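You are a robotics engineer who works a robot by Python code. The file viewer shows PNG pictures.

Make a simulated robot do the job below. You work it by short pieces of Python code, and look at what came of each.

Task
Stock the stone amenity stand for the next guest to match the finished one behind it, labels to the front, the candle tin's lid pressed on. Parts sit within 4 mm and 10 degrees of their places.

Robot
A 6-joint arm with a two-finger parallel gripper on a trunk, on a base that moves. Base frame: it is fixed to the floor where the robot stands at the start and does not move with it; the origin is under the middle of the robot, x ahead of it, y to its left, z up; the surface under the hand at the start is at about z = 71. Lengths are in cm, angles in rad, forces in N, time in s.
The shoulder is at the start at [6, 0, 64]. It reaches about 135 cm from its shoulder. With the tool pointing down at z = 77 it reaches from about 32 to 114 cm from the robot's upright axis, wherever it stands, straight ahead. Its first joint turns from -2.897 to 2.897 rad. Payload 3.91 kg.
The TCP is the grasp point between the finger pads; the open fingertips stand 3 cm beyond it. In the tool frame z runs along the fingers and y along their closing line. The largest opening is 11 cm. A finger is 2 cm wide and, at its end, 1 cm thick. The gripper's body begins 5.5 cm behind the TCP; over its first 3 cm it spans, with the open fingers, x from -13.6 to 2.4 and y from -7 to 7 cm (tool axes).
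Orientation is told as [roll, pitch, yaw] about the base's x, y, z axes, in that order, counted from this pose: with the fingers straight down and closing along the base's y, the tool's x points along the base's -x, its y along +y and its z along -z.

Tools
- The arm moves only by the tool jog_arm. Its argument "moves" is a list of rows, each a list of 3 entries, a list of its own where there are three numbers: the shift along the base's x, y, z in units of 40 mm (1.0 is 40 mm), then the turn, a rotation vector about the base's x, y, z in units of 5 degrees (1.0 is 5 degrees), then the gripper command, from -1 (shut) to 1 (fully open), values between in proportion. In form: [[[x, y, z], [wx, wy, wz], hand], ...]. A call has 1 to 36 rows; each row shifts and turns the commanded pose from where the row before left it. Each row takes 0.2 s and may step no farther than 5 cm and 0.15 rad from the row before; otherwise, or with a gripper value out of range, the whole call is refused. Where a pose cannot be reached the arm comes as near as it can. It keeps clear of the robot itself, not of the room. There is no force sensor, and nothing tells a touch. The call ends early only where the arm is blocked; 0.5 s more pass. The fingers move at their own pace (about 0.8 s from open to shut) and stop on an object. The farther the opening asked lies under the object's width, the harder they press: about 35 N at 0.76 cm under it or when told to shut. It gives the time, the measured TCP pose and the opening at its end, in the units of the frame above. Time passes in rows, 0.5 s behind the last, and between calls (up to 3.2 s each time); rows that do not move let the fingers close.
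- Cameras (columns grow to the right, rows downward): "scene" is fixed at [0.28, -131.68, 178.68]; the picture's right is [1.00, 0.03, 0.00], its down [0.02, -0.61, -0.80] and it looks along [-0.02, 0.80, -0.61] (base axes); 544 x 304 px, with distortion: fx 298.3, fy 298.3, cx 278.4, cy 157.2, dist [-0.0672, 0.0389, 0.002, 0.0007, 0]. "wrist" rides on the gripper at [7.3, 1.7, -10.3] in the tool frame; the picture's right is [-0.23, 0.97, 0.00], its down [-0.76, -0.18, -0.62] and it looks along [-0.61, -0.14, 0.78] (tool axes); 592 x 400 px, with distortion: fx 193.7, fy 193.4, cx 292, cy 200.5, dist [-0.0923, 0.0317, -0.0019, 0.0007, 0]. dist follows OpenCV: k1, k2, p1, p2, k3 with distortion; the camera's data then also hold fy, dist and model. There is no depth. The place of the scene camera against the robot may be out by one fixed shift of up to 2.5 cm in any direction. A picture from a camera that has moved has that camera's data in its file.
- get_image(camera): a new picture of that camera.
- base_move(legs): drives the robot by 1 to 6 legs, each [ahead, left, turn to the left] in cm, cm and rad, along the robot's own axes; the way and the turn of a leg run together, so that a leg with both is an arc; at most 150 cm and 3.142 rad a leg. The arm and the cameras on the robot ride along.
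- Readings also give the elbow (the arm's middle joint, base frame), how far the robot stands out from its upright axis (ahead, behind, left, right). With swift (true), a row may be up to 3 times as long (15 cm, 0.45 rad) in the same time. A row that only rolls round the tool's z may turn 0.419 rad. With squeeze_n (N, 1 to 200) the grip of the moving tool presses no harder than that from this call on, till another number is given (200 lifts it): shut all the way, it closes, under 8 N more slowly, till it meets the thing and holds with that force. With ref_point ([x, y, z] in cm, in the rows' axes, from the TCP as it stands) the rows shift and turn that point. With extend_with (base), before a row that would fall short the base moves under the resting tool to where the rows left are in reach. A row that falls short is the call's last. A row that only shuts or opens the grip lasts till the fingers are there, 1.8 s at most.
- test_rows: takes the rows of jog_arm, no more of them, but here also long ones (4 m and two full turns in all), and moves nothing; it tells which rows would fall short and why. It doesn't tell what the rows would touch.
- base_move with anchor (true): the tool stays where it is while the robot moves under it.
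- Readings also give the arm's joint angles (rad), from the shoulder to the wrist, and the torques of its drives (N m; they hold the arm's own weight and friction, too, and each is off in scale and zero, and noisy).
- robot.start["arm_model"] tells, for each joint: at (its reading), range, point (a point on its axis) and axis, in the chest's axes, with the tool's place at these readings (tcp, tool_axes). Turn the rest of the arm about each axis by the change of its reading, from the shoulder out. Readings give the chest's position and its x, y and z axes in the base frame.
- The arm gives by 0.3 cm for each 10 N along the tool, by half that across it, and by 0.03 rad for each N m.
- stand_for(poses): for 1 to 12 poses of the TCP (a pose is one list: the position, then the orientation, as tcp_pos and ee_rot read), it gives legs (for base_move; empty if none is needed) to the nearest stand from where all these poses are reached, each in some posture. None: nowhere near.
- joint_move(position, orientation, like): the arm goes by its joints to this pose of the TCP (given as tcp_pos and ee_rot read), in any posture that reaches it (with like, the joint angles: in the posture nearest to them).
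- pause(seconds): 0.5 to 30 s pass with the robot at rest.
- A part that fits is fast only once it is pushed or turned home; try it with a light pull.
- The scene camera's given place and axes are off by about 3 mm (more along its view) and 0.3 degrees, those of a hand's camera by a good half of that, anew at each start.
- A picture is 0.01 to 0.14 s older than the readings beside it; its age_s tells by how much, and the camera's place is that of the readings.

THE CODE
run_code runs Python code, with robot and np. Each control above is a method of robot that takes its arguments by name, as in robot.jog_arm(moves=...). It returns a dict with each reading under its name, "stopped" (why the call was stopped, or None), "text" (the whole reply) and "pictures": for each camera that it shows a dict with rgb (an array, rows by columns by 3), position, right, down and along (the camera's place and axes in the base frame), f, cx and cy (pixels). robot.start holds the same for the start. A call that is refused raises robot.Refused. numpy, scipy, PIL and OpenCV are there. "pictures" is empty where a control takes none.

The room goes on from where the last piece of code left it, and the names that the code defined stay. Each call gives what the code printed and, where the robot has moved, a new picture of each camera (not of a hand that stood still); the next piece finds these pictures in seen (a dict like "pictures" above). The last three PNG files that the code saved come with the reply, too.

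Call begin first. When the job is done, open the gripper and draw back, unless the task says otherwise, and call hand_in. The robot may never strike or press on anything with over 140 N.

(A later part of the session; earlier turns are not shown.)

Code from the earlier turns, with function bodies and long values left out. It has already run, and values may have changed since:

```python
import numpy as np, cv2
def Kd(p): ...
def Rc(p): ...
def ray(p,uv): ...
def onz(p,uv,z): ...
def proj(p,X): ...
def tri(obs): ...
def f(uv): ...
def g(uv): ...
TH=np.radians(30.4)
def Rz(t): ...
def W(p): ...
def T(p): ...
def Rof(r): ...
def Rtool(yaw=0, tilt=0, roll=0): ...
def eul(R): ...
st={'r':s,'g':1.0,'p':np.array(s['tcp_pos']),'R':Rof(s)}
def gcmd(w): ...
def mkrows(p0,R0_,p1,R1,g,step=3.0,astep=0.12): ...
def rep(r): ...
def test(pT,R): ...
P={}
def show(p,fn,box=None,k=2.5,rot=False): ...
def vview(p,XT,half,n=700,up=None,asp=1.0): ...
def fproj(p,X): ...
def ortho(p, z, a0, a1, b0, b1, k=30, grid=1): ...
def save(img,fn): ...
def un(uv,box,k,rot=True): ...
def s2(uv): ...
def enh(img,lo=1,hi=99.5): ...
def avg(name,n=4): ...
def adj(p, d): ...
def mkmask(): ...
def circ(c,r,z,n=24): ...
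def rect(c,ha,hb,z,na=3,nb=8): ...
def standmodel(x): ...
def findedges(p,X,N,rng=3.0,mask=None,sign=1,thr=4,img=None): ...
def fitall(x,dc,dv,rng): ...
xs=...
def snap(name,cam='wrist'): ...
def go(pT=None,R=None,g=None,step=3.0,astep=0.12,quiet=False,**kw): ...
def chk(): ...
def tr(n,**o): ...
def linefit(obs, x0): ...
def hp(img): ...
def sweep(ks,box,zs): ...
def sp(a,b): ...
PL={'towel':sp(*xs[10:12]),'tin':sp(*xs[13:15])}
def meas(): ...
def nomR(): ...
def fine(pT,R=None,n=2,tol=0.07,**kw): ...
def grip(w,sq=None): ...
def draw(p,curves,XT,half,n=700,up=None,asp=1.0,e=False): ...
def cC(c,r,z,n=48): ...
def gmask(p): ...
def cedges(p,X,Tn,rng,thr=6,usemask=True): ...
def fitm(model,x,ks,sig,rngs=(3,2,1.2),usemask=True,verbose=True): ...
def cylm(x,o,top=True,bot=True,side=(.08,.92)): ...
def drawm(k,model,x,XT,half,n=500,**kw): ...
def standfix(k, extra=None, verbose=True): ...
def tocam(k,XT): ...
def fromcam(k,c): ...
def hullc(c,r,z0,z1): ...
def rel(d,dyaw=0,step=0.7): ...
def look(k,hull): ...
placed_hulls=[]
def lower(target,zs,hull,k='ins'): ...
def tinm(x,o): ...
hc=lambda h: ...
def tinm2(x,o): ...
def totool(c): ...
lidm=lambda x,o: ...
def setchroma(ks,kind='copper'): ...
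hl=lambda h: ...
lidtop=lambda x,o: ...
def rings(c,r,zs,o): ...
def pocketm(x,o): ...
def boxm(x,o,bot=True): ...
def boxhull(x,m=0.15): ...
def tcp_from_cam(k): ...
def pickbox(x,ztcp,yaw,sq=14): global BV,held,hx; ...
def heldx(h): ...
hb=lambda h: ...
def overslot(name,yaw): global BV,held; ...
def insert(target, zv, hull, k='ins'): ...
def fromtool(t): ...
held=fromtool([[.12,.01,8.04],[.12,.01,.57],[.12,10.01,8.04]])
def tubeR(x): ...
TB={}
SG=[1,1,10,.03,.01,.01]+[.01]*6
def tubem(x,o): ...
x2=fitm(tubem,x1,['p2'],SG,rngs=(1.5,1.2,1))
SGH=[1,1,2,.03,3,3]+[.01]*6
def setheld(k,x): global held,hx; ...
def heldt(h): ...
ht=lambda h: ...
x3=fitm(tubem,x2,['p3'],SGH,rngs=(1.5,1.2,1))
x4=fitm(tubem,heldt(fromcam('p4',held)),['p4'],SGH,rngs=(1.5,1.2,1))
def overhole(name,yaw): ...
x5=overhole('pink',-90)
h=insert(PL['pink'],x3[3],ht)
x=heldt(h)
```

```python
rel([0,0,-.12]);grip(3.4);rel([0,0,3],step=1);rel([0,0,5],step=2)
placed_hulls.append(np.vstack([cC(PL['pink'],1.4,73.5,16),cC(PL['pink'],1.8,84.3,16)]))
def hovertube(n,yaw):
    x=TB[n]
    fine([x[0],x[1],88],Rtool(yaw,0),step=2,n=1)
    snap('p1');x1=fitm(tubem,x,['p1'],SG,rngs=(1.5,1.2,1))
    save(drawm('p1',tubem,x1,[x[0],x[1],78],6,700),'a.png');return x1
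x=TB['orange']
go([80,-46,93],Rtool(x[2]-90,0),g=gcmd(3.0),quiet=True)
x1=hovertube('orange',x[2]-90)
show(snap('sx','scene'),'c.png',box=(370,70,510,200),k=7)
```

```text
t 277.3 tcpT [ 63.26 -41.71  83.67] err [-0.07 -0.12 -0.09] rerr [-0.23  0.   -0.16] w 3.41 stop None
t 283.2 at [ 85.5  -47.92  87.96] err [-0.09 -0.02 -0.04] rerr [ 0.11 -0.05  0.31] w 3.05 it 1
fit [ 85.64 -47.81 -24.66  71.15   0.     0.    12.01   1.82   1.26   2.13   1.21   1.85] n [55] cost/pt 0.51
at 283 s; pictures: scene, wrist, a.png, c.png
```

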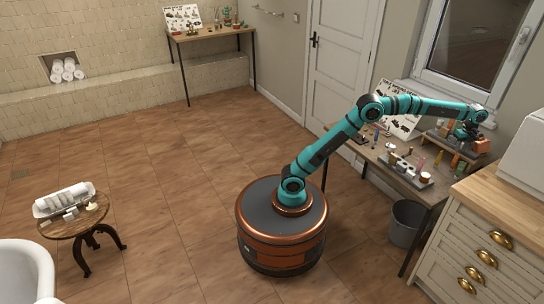

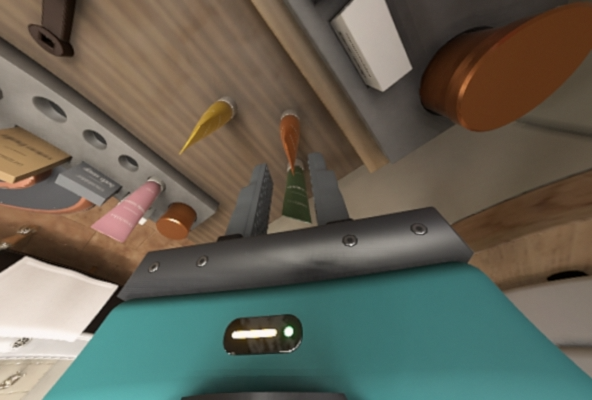

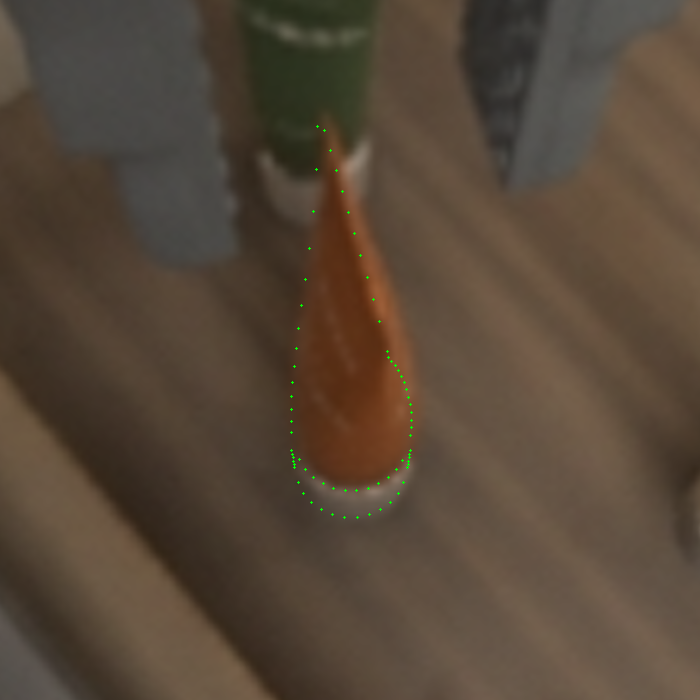

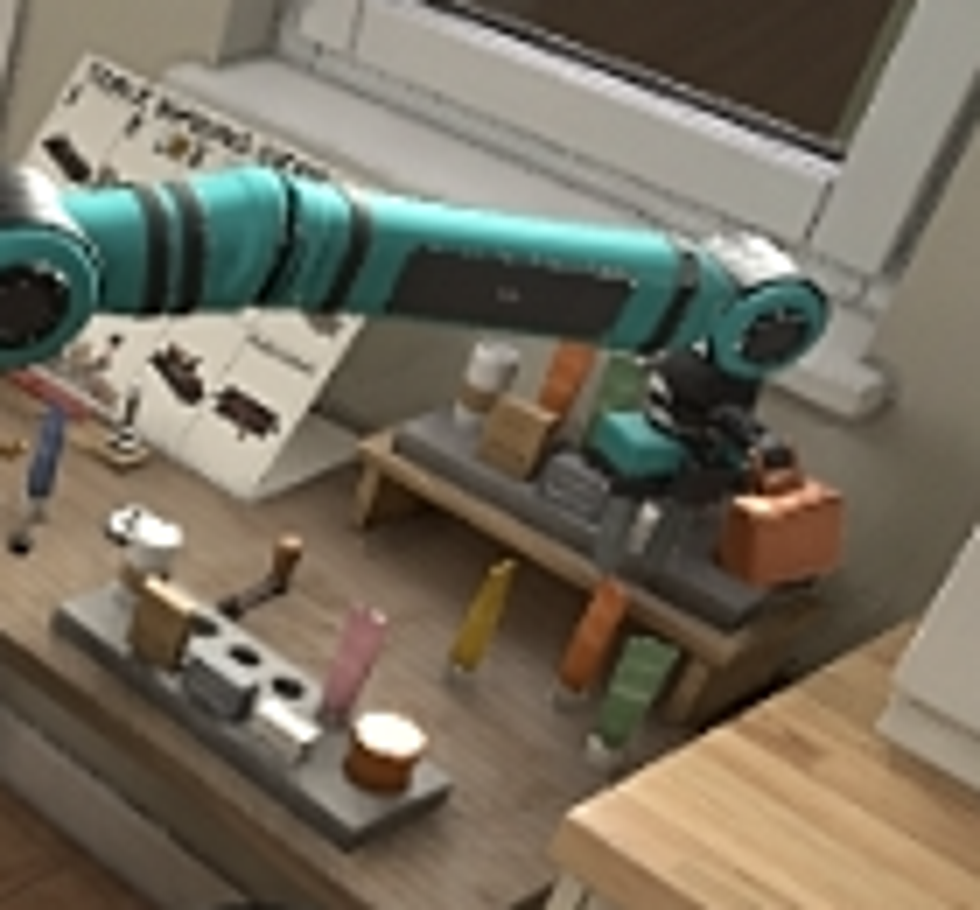

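```python
def picktube(x,ztcp=82.6):
    fine([x[0],x[1],ztcp],step=1.2,n=1)
    for i in range(2):
        snap('p2');x=fitm(tubem,x,['p2'],SG,rngs=(1.5,1.2,1));tc,Rt=tcp_from_cam('p2');d=np.r_[x[:2]-tc[:2],0];print('tube-tcp',d,tc[2],'yaw',x[2],np.degrees(eul(Rt)[2]-TH))
        if np.abs(d).max()<.1: break
        if i==0: rel(d*.8)
    grip(0,7)
    snap('p3');x3=fitm(tubem,x,['p3'],SGH,rngs=(1.5,1.2,1));setheld('p3',x3)
    rel([0,0,1.2],step=.4);rel([0,0,2],step=1)
    snap('p4');x4=heldt(fromcam('p4',held));fitm(tubem,x4,['p4'],SGH,rngs=(1.5,1.2,1));print(x4[:6],st['r']['grip_width'])
    save(np.hstack([drawm('p2',tubem,x,[x3[0],x3[1],x3[3]+7],5,500),drawm('p3',tubem,x3,[x3[0],x3[1],x3[3]+7],5,500),drawm('p4',tubem,x4,[x4[0],x4[1],x4[3]+7],5,500)]),'b.png')
    return x3
x3=picktube(np.r_[85.58,-47.86,x1[2:]])
```

```text
t 285.5 at [ 85.56 -47.95  82.61] err [-0.02 -0.09  0.01] rerr [-0.02 -0.45 -0.18] w 3.05 it 1
fit [ 85.4  -47.93 -27.74  71.15   0.01   0.    12.01   1.82   1.26   2.13   1.22   1.86] n [58] cost/pt 0.45
tube-tcp [-0.15 -0.02  0.  ] 82.64951280337895 yaw -27.73949682609161 -115.47424663814567
fit [ 85.42 -47.76 -27.46  71.15   0.01   0.    12.01   1.82   1.26   2.13   1.22   1.86] n [61] cost/pt 0.47
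tube-tcp [0.01 0.1  0.  ] 82.45901450527923 yaw -27.456599604570574 -115.50865465132163
t 288.0 tcpT [ 85.45 -47.99  82.53] err [-0.01 -0.11 -0.07] rerr [ 0.16 -0.33 -0.25] w 1.37 stop None
fit [ 85.51 -47.73 -26.43  71.16  -0.6   -1.35  12.01   1.82   1.26   2.13   1.23   1.86] n [44] cost/pt 0.27
in tool [[0.07, -0.08, 11.45], [-0.2, -0.01, -0.56], [-0.09, 9.92, 11.51]]
fit [ 85.5  -47.7  -25.26  74.21  -0.61  -1.33  12.01   1.82   1.26   2.13   1.23   1.86] n [43] cost/pt 0.29
[ 85.5  -47.72 -26.44  74.21  -0.57  -1.37] 1.37
at 290 s; pictures: scene, wrist, b.png
```

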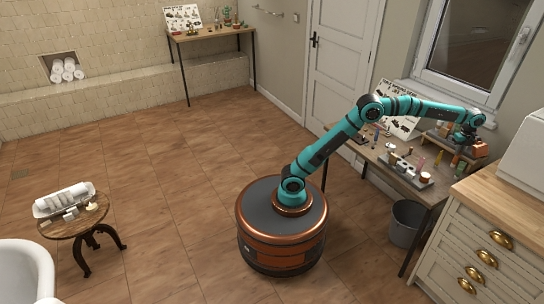

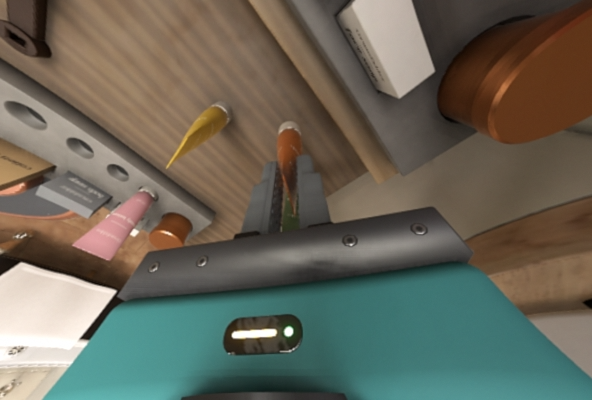

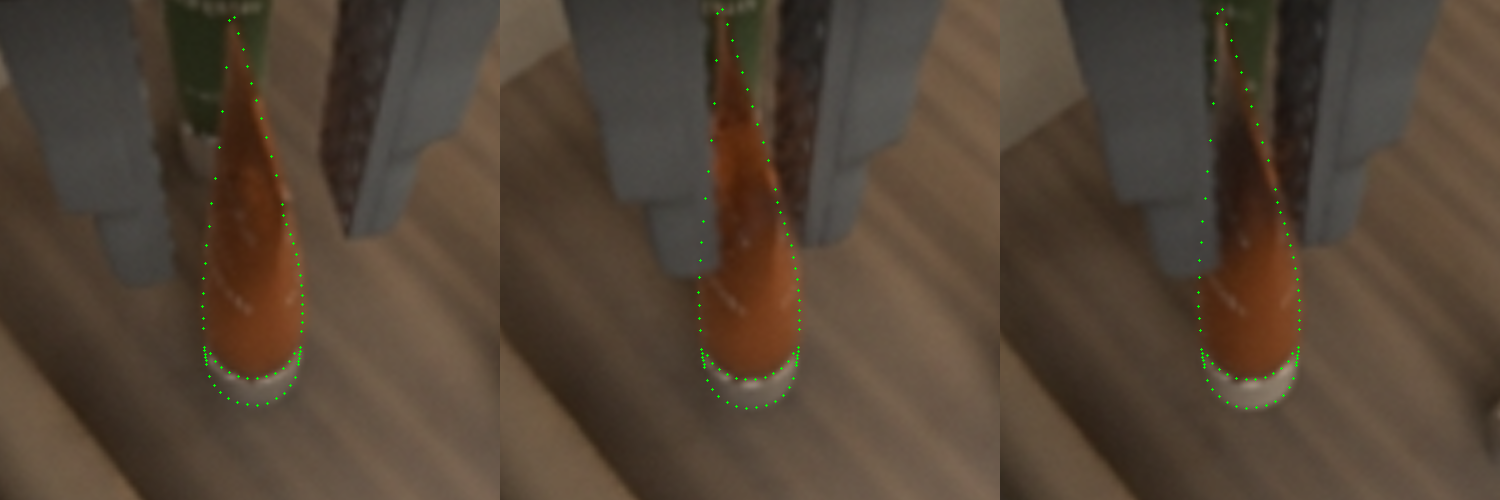

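```python
go([85.4,-47.9,97.5],step=2,quiet=True)
go([*PL['orange'],97.5],Rtool(-90,0),step=2,quiet=True)
x5=overhole('orange',-90)
```

```text
t 298.4 at [ 63.53 -27.76  85.94] err [ 0.08  0.03 -0.11] rerr [-0.12 -0.23  0.01] w 1.37 it 1
fit [ 63.5  -27.7   -0.58  74.55   0.01  -1.2   12.01   1.82   1.26   2.13   1.23   1.86] n [48] cost/pt 0.26
pred [ 63.5  -27.7   -0.97  74.55   0.07  -1.24] target [ 63.45 -27.79] 1.37
at 298 s; pictures: scene, wrist, a.png
```

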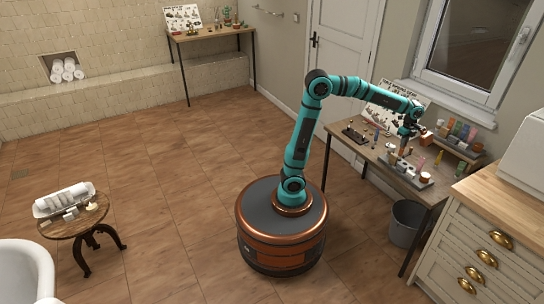

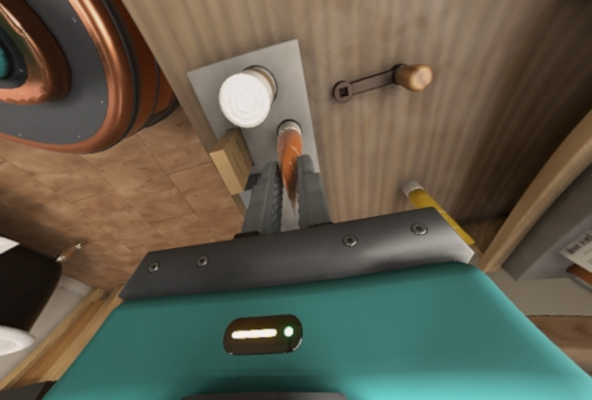

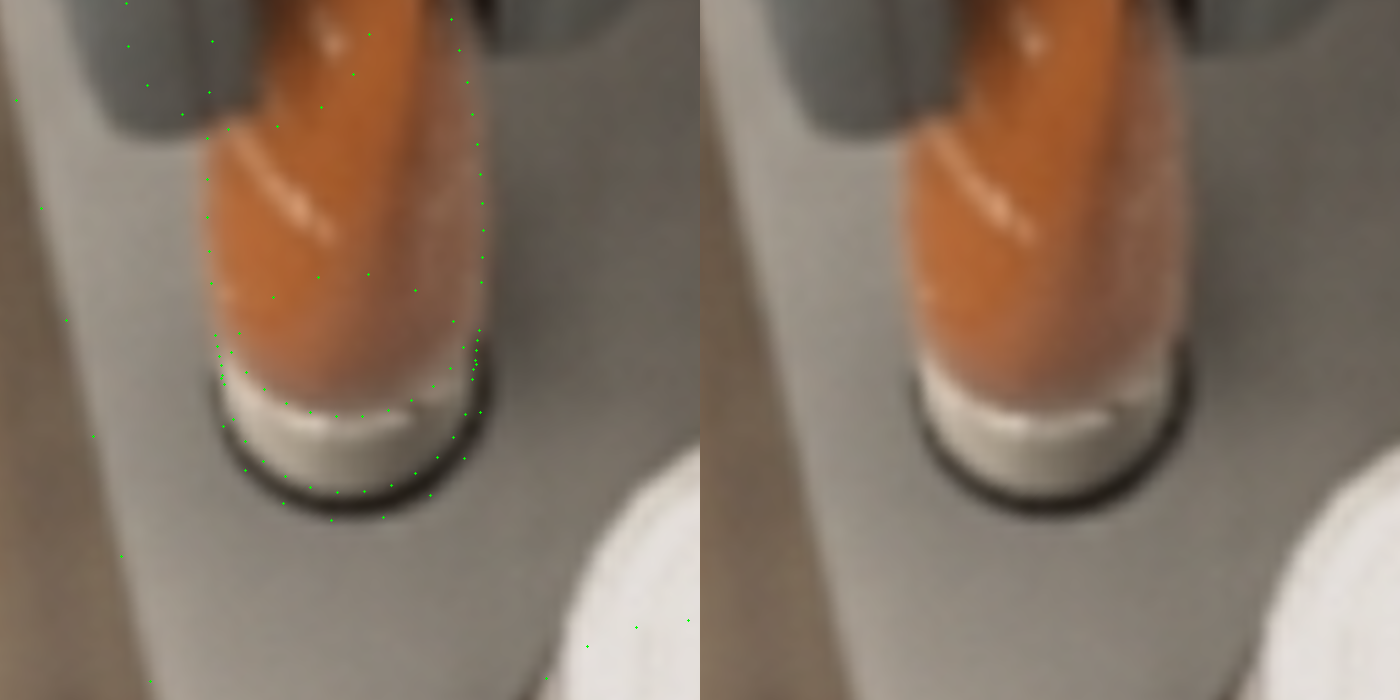

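```python
setheld('ov',x5)
def instube(n):
    h=insert(PL[n],x3[3],ht)
    x=heldt(h);x6=fitm(tubem,x,['ins'],[1,1,1,.02,.5,.5]+[.005]*6,rngs=(1.5,1.2,1))
    save(np.hstack([draw(P['ins'],[tubem(x,T(P['ins']['position']))[0],T(standmodel(xs)[0])],[*PL[n],77],5,700),draw(P['ins'],[],[*PL[n],77],5,700)]),'a.png')
    return h
h=instube('orange')
```

```text
in tool [[0.08, -0.08, 11.45], [-0.18, -0.02, -0.56], [-0.02, 9.92, 11.5]]
hover off [-0.03  0.03] z 73.91 top [ 0.01 -0.2 ] w 1.37 tq [-0.6, -29.49, -1.08, -16.92, -0.34, -0.2]
in off [-0.07  0.04] z 73.27 top [-0.05 -0.2 ] w 1.37 tq [-0.87, -30.09, -1.22, -17.28, -0.35, -0.13]
in off [-0.02  0.06] z 72.78 top [-0.   -0.14] w 1.37 tq [-1.32, -29.97, -0.61, -17.43, -0.36, -0.25]
in off [-0.04 -0.06] z 72.17 top [-0.03 -0.31] w 1.36 tq [-0.91, -29.62, -0.85, -16.66, -0.4, -0.26]
fit [ 63.37 -27.88  -0.35  72.28   0.36  -0.88  12.01   1.82   1.26   2.13   1.23   1.86] n [43] cost/pt 0.47
at 302 s; pictures: scene, wrist, a.png
```

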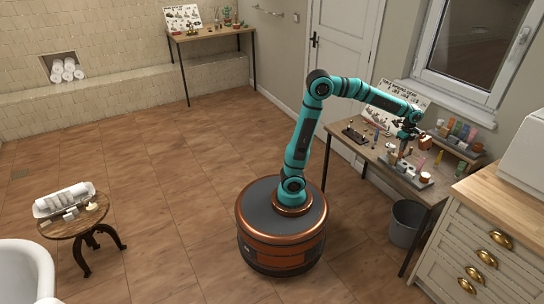

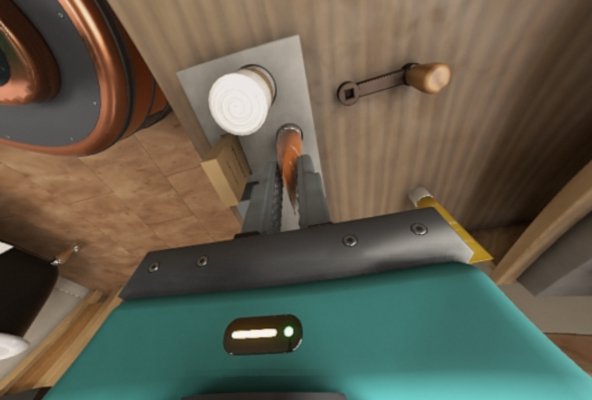

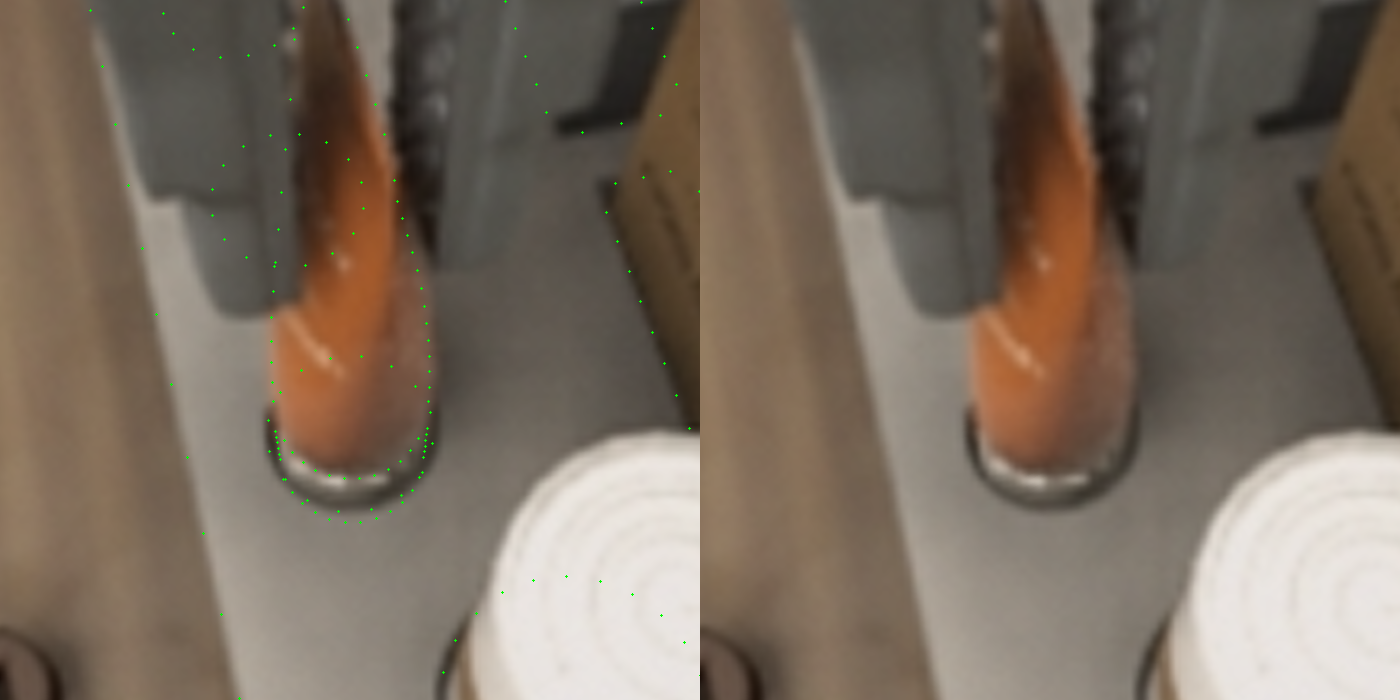

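```python
def release(n):
    rel([0,0,-.12]);grip(3.4);rel([0,0,3],step=1);rel([0,0,5],step=2)
    placed_hulls.append(np.vstack([cC(PL[n],1.4,73.5,16),cC(PL[n],1.8,84.3,16)]))
release('orange')
ks=['l1','l2','l3','v5','h1','v3']
TB['blue']=x=fitm(tubem,[65.5,-5.95,-16.5,71.15,0,0,12.05,1.8,1.24,2.1,1.21,1.85],ks,[1,1,15,.05,.01,.01,.1,.05,.05,.05,.05,.1],rngs=(2.5,1.5,1))
I=[drawm(k,tubem,x,[x[0],x[1],77.5],5,330,asp=1.5) for k in ks]
save(np.vstack([np.hstack(I[:3]),np.hstack(I[3:])]),'b.png')
go([x[0],x[1],92],Rtool(x[2]-90,0),g=gcmd(3.6),quiet=True)
x1=hovertube('blue',x[2]-90)
```

```text
t 303.7 tcpT [ 63.42 -27.85  83.43] err [-0.06  0.11 -0.15] rerr [ 0.06  0.06 -0.04] w 3.42 stop None
fit [ 65.51  -5.81 -15.8   71.16  -0.01   0.    11.89   1.79   1.24   2.15   1.2    1.91] n [39, 56, 63, 68, 54, 20] cost/pt 0.57
t 310.1 at [65.59 -5.75 87.93] err [ 0.08  0.06 -0.07] rerr [ 0.14 -0.16 -0.3 ] w 3.6 it 1
fit [ 65.49  -5.81 -16.41  71.17  -0.01   0.    11.89   1.79   1.25   2.16   1.2    1.91] n [62] cost/pt 0.31
at 310 s; pictures: scene, wrist, b.png, a.png
```

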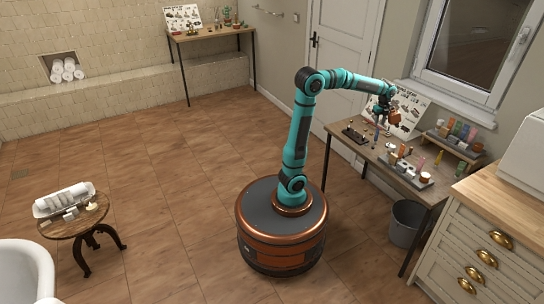

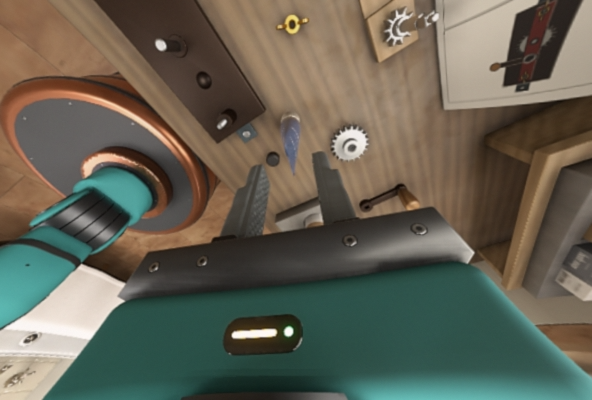

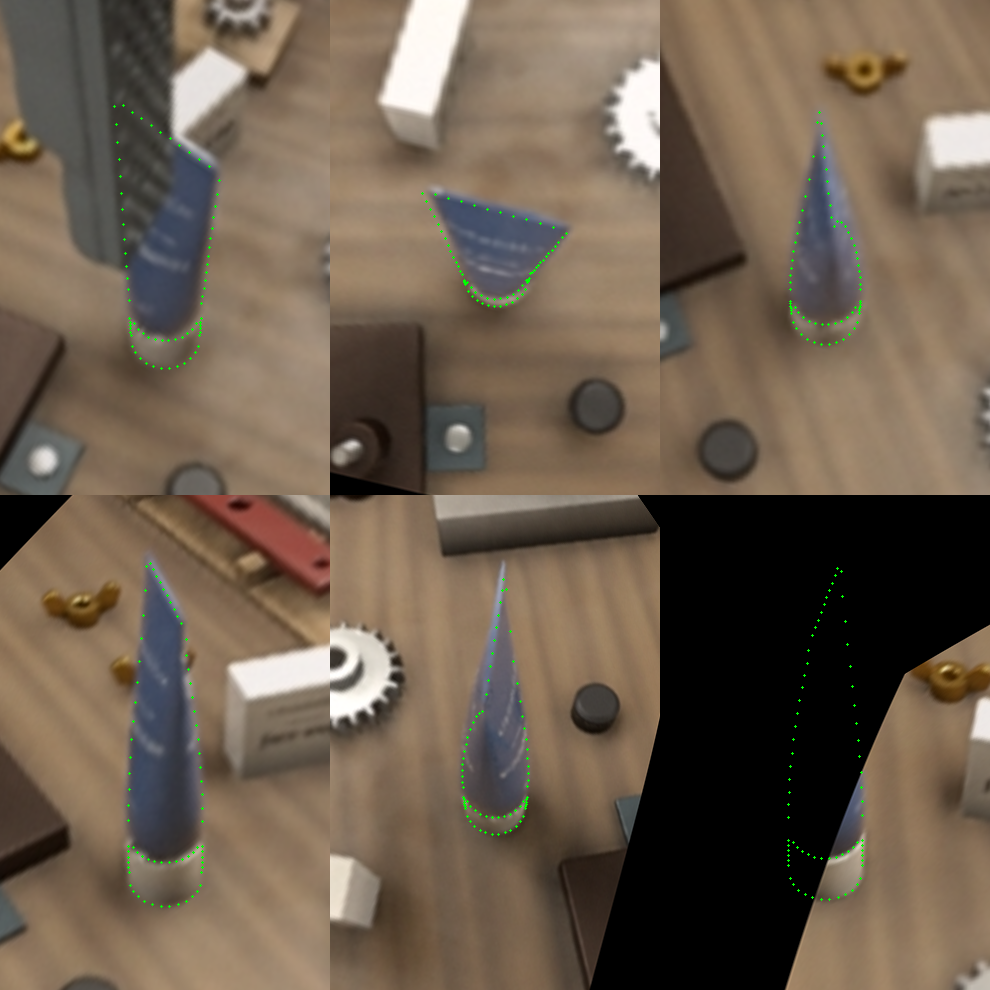

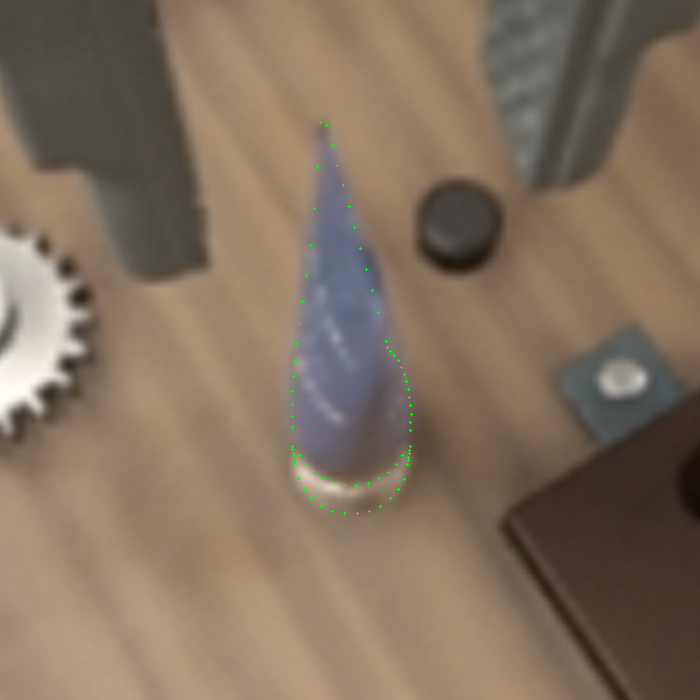

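```python
x1[6]=12.05
x3=picktube(x1)
assert 1.0<st['r']['grip_width']<1.7
go([65.5,-5.8,97.8],step=2,quiet=True)
go([*PL['blue'],97.8],Rtool(-90,0),step=2,quiet=True)
x5=overhole('blue',-90)
```

```text
t 311.9 at [65.51 -5.93 82.45] err [ 0.02 -0.12 -0.15] rerr [ 0.06 -0.13 -0.27] w 3.6 it 1
fit [ 65.52  -5.89 -15.51  71.18  -0.01   0.    12.05   1.79   1.26   2.16   1.19   1.91] n [69] cost/pt 0.31
tube-tcp [-0.05  0.05  0.  ] 82.48549081185574 yaw -15.507516822201453 -105.9862276532193
t 314.3 tcpT [65.48 -5.89 82.52] err [-0.01 -0.08 -0.08] rerr [-0.1   0.5   0.11] w 1.3 stop None
fit [ 65.48  -5.76 -15.85  71.18  -0.14   0.07  12.05   1.79   1.26   2.16   1.19   1.91] n [46] cost/pt 0.18
in tool [[0.05, 0.04, 11.32], [0.0, -0.05, -0.73], [0.02, 10.04, 11.25]]
fit [ 65.46  -5.88 -15.21  74.3   -0.2    0.36  12.05   1.79   1.26   2.16   1.19   1.91] n [46] cost/pt 0.15
[ 65.44  -5.86 -15.83  74.3   -0.2    0.05] 1.3
t 325.7 at [ 63.51 -36.92  86.03] err [0.08 0.09 0.1 ] rerr [-0.19  0.32  0.19] w 1.3 it 1
fit [ 63.47 -36.86   0.66  74.65  -0.07   0.03  12.05   1.79   1.26   2.16   1.19   1.91] n [51] cost/pt 0.28
pred [ 63.46 -36.86  -0.04  74.65   0.02  -0.07] target [ 63.43 -37.01] 1.3
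at 326 s; pictures: scene, wrist, b.png, a.png
```

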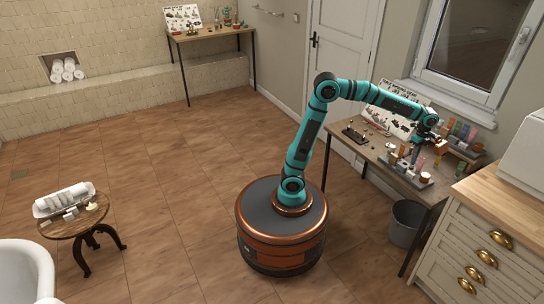

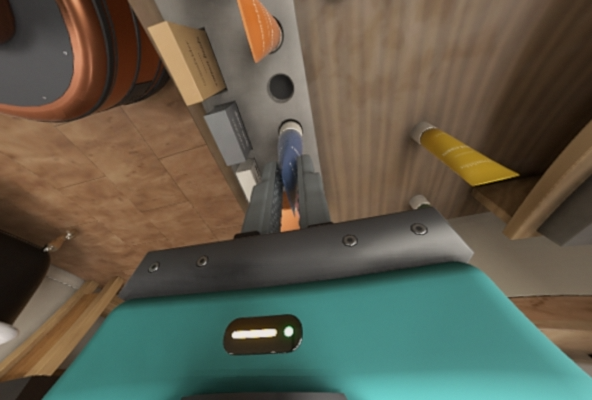

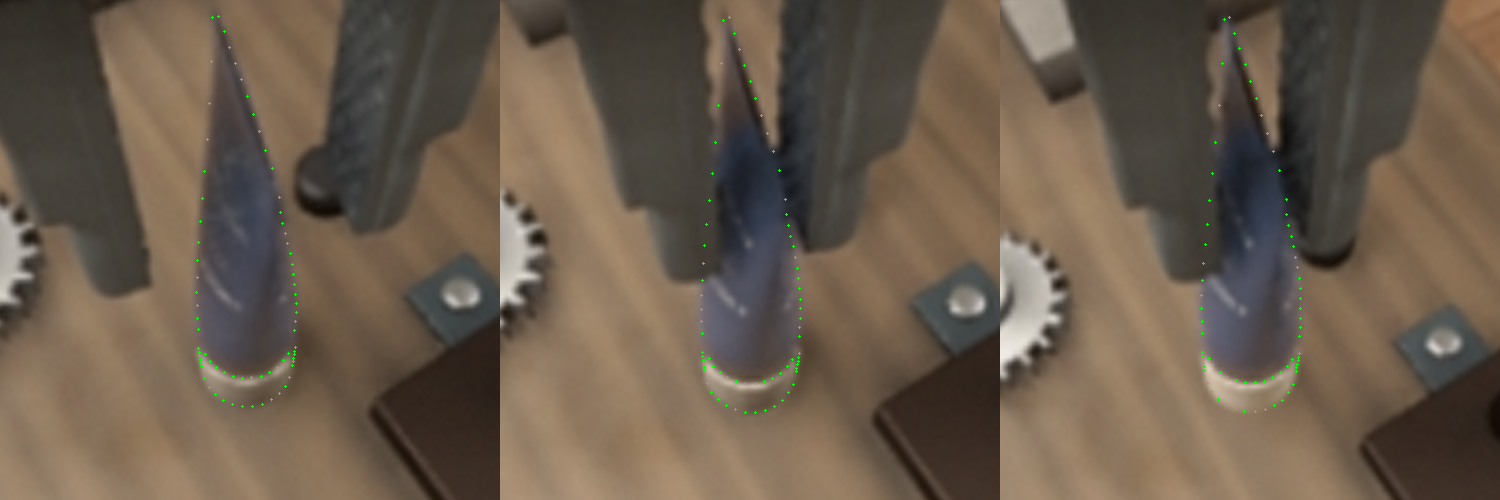

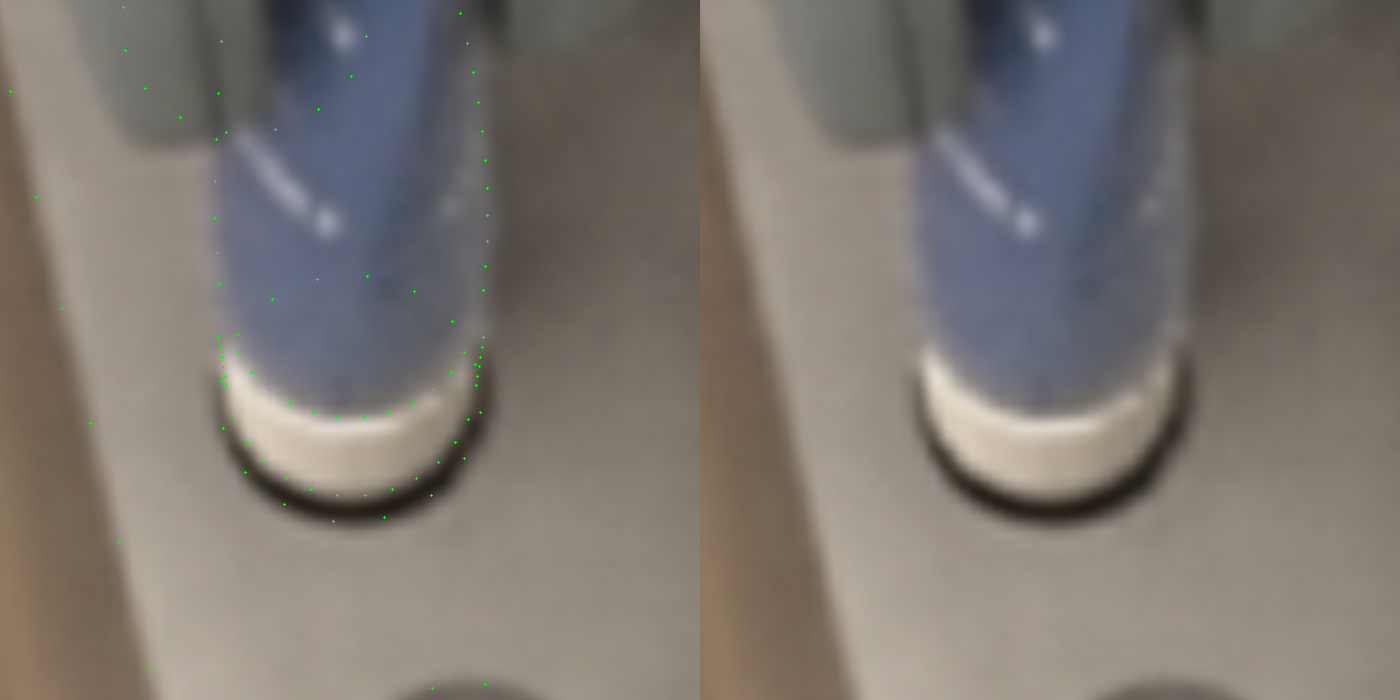

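```python
setheld('ov',x5)
h=instube('blue')
```

```text
in tool [[0.05, 0.05, 11.33], [0.03, -0.05, -0.73], [0.15, 10.05, 11.24]]
hover off [0.02 0.12] z 74.02 top [-0.02  0.09] w 1.3 tq [-1.32, -34.1, -0.41, -17.94, -0.33, -0.33]
hover off [-0.02  0.08] z 73.86 top [-0.08  0.07] w 1.3 tq [-1.08, -34.08, -1.88, -17.72, -0.33, -0.2]
hover off [-0.   -0.07] z 73.78 top [-0.08 -0.03] w 1.3 tq [-0.34, -34.43, -1.1, -17.74, -0.3, -0.26]
hover off [ 0.01 -0.  ] z 74.10 top [-0.03  0.01] w 1.3 tq [-0.82, -34.33, -0.58, -18.53, -0.26, -0.08]
in off [0.08 0.02] z 73.38 top [0.02 0.03] w 1.3 tq [-1.17, -33.83, -0.86, -17.91, -0.36, -0.29]
in off [-0.03 -0.05] z 72.69 top [-0.11 -0.02] w 1.3 tq [-0.63, -34.89, -0.78, -17.14, -0.3, -0.11]
in off [-0.04  0.05] z 72.21 top [-0.11  0.08] w 1.3 tq [-1.67, -32.35, -1.08, -16.01, -0.29, -0.27]
fit [ 63.37 -36.95   0.8   72.34  -0.25   0.27  12.05   1.79   1.26   2.16   1.19   1.91] n [40] cost/pt 0.24
at 331 s; pictures: scene, wrist, a.png
```

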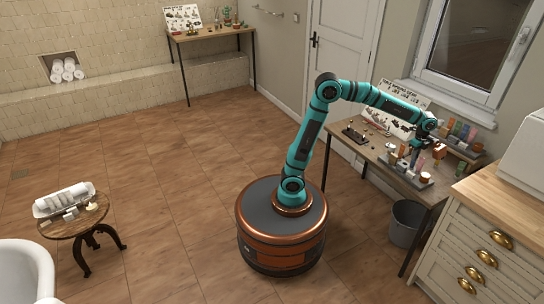

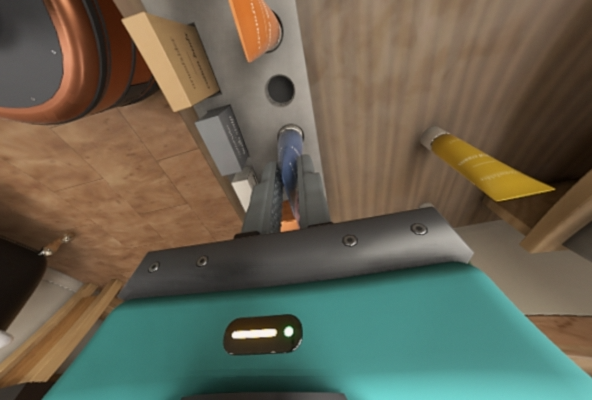

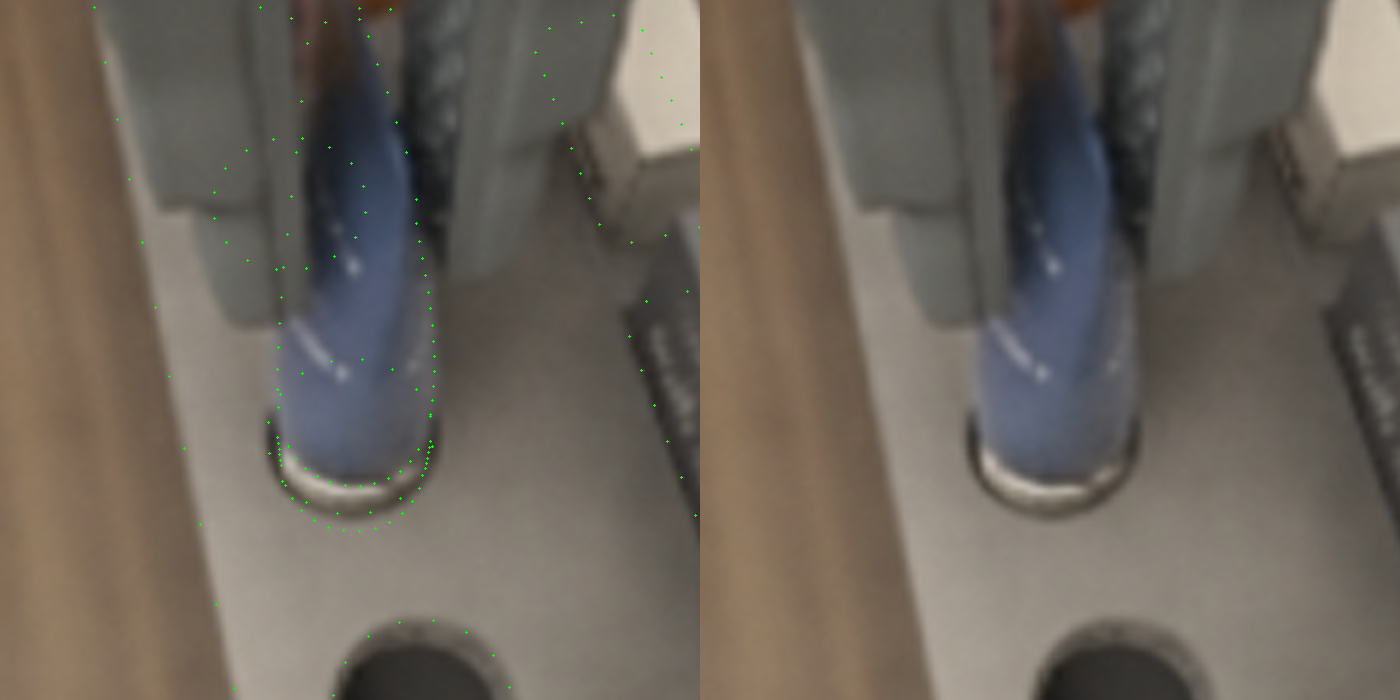

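```python
release('blue')
x=TB['green']
go([68,-42,94],Rtool(0,0),g=gcmd(3.6),quiet=True)
go([76,-48,94],Rtool(x[2]+90,0),quiet=True)
x[[7,8,9,10,11]]=[1.8,1.25,2.13,1.2,1.85]
x1=hovertube('green',x[2]+90)
show(snap('sx','scene'),'c.png',box=(370,70,510,200),k=7)
```

```text
t 332.1 tcpT [ 63.49 -37.01  83.34] err [ 0.13  0.22 -0.02] rerr [-0.29  0.4   0.07] w 3.45 stop None
t 344.1 at [ 81.74 -53.96  87.9 ] err [ 0.07  0.02 -0.1 ] rerr [-0.06 -0.03  0.17] w 3.62 it 1
fit [ 81.79 -53.86  30.68  71.18   0.    -0.    12.01   1.8    1.25   2.13   1.2    1.85] n [57] cost/pt 0.44
at 344 s; pictures: scene, wrist, a.png, c.png
```

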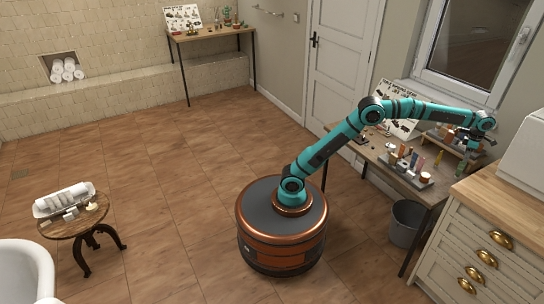

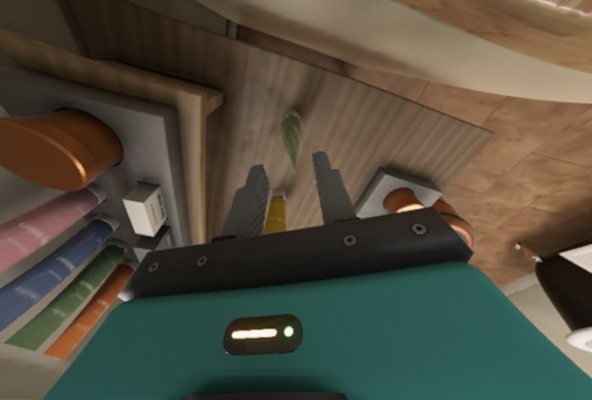

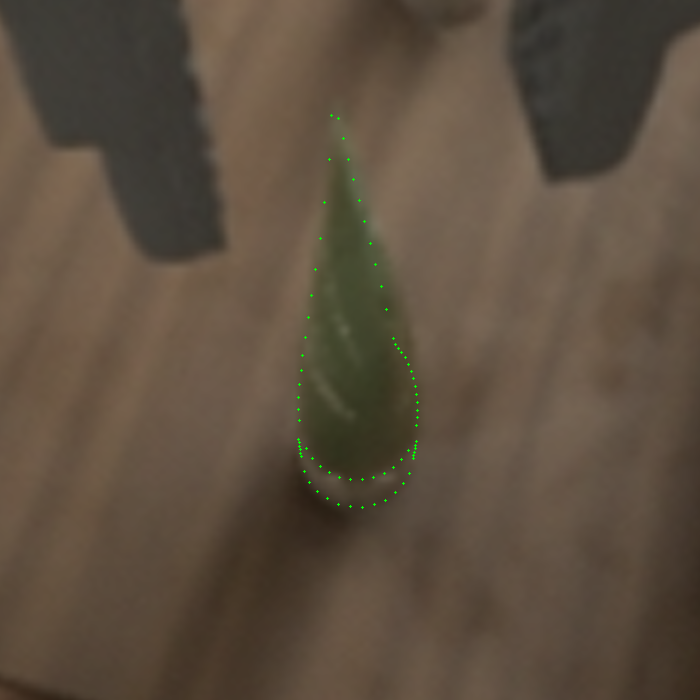

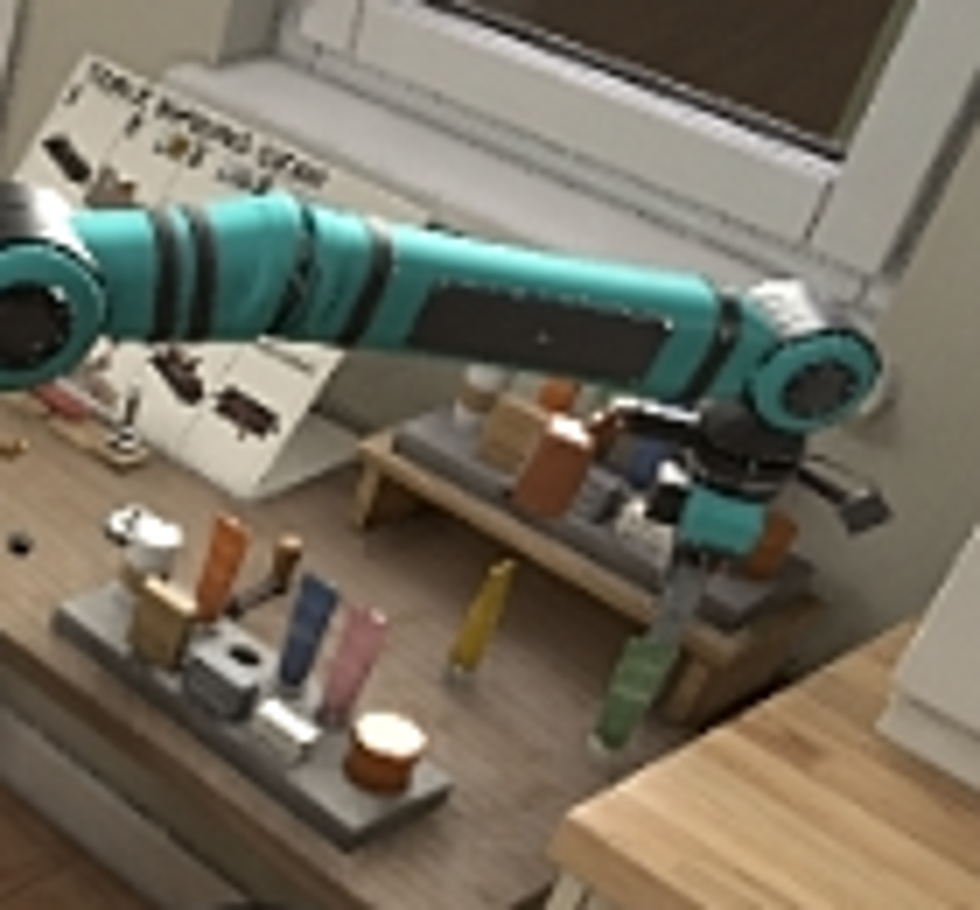

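```python
x3=picktube(np.r_[81.72,-53.93,x1[2:]])
assert 1.0<st['r']['grip_width']<1.7
go([81.7,-53.9,97.8],step=2,quiet=True)
go([*PL['green'],97.8],Rtool(90,0),step=2,quiet=True)
fine([*PL['green'],96.8],n=1)
snap('q');x=heldt(fromcam('q',held));xq=fitm(tubem,x,['q'],SGH,rngs=(1.5,1.2,1));print(x[:6])
assert np.abs(xq[:2]-PL['green']).max()<.35
x5=overhole('green',90)
```

```text
t 346.2 at [ 81.65 -53.94  82.67] err [-0.07 -0.01  0.07] rerr [-0.17 -0.02  0.16] w 3.62 it 1
fit [ 81.78 -53.95  31.74  71.19   0.     0.    12.01   1.8    1.25   2.13   1.2    1.85] n [60] cost/pt 0.41
tube-tcp [ 0.08 -0.12  0.  ] 82.66074547567517 yaw 31.737262616652536 120.49810370055145
fit [ 81.73 -53.9   31.59  71.19   0.     0.    12.01   1.8    1.25   2.13   1.21   1.85] n [57] cost/pt 0.34
tube-tcp [ 0.03 -0.05  0.  ] 82.574334264871 yaw 31.59262085868346 120.51477666202578
t 349.3 tcpT [ 81.69 -54.14  82.57] err [-0.09 -0.12 -0.03] rerr [-0.21 -0.32  0.23] w 1.35 stop None
fit [ 81.57 -53.97  30.61  71.19   0.74  -0.76  12.01   1.8    1.25   2.13   1.2    1.85] n [46] cost/pt 0.33
in tool [[-0.01, 0.05, 11.31], [0.24, -0.04, -0.7], [-0.04, -9.95, 11.39]]
fit [ 81.62 -54.12  31.08  74.34   0.5    0.06  12.01   1.8    1.25   2.13   1.2    1.85] n [43] cost/pt 0.28
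[ 81.62 -54.1   30.69  74.34   0.82  -0.63] 1.35
t 358.2 at [ 63.38 -32.39  96.75] err [-0.06  0.01 -0.05] rerr [ 0.06 -0.32 -0.14] w 1.35 it 1
fit [ 63.4  -32.29   0.7   85.49  -0.06   0.71  12.01   1.8    1.25   2.13   1.2    1.85] n [36] cost/pt 0.29
[ 63.38 -32.3   -0.07  85.5    0.08  -1.28]
t 361.2 at [ 63.52 -32.27  85.72] err [ 0.08  0.13 -0.19] rerr [0.   0.29 0.18] w 1.35 it 1
fit [ 63.32 -32.21   0.23  74.53   0.87  -1.09  12.01   1.8    1.25   2.13   1.2    1.85] n [50] cost/pt 0.45
pred [ 63.33 -32.21   0.26  74.53   0.85  -1.18] target [ 63.44 -32.4 ] 1.35
at 361 s; pictures: scene, wrist, b.png, a.png
```

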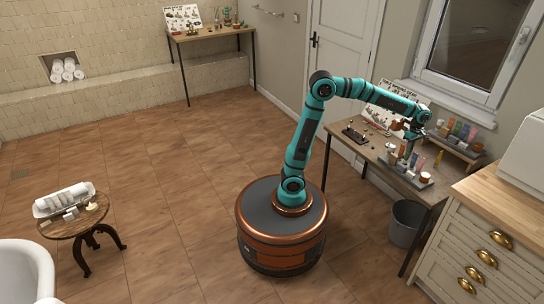

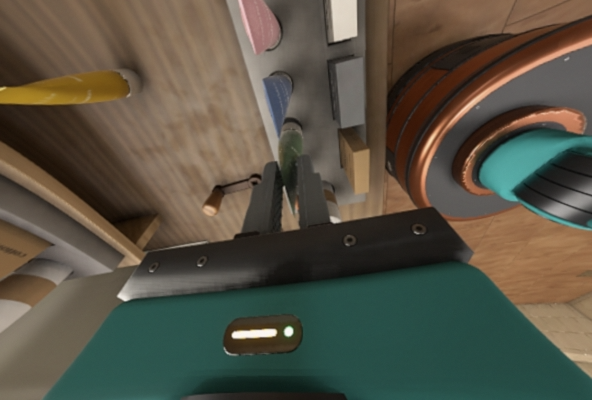

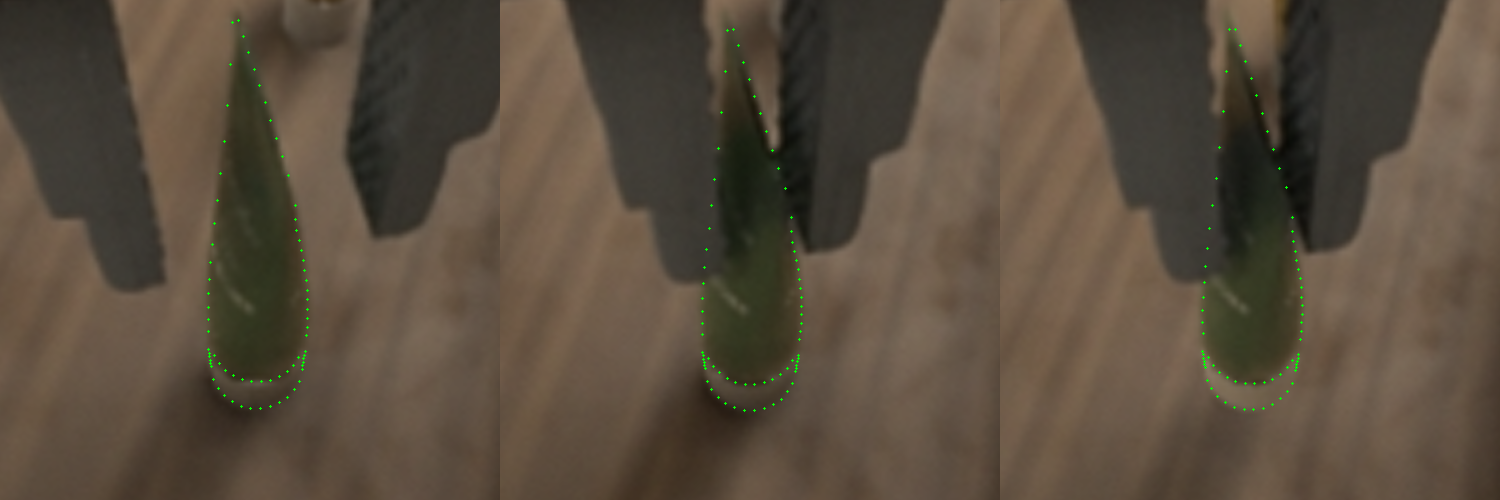

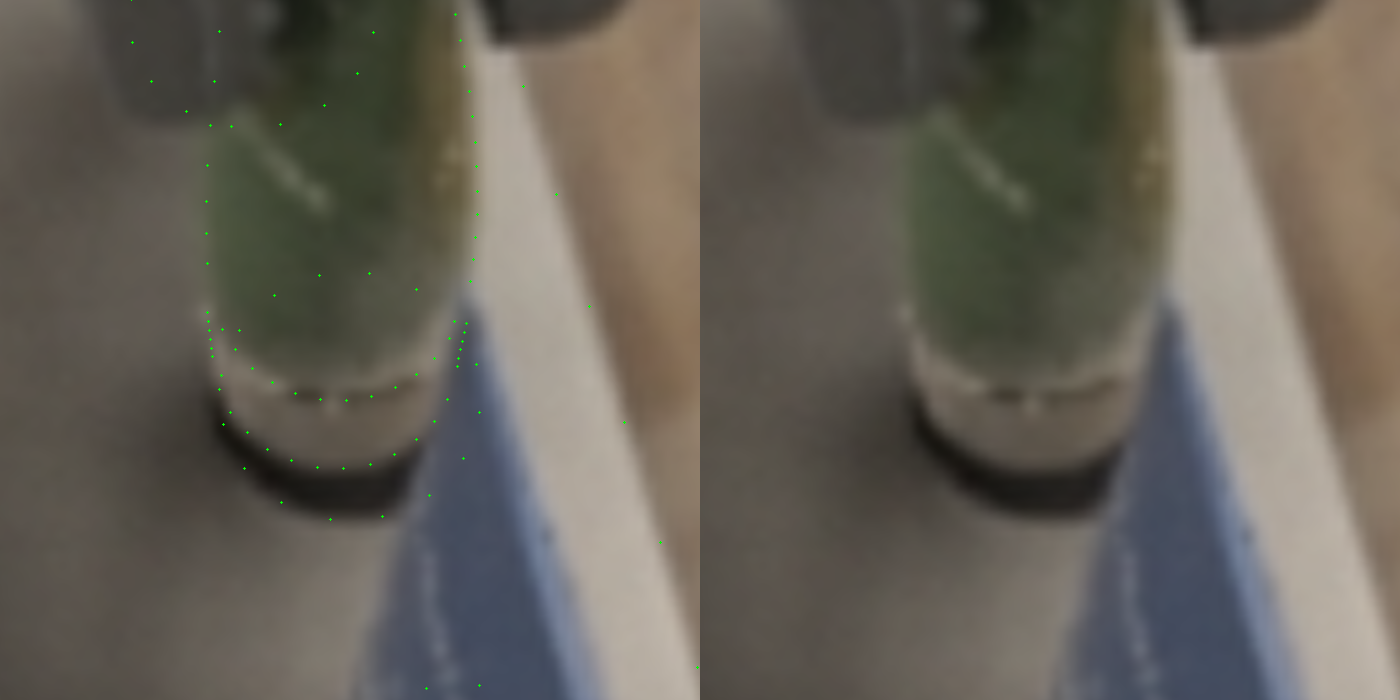

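```python
setheld('ov',x5)
h=instube('green')
```

```text
in tool [[-0.01, 0.07, 11.31], [0.23, -0.03, -0.7], [-0.03, -9.93, 11.39]]
hover off [0.04 0.01] z 74.02 top [ 0.2  -0.25] w 1.35 tq [-1.21, -32.74, -1.33, -17.35, -0.08, -0.01]
in off [-0.12 -0.07] z 73.12 top [ 0.04 -0.32] w 1.35 tq [-1.08, -32.07, -1.81, -18.07, -0.1, 0.07]
in off [-0.03 -0.13] z 72.83 top [ 0.15 -0.38] w 1.35 tq [-1.81, -32.75, -1.79, -16.94, -0.23, -0.11]
in off [ 0.13 -0.05] z 72.05 top [ 0.3  -0.29] w 1.35 tq [-1.8, -31.48, -1.24, -16.96, -0.07, -0.16]
fit [ 63.52 -32.35   0.51  72.2    1.21  -1.28  12.01   1.8    1.25   2.13   1.2    1.85] n [34] cost/pt 0.32
at 365 s; pictures: scene, wrist, a.png
```

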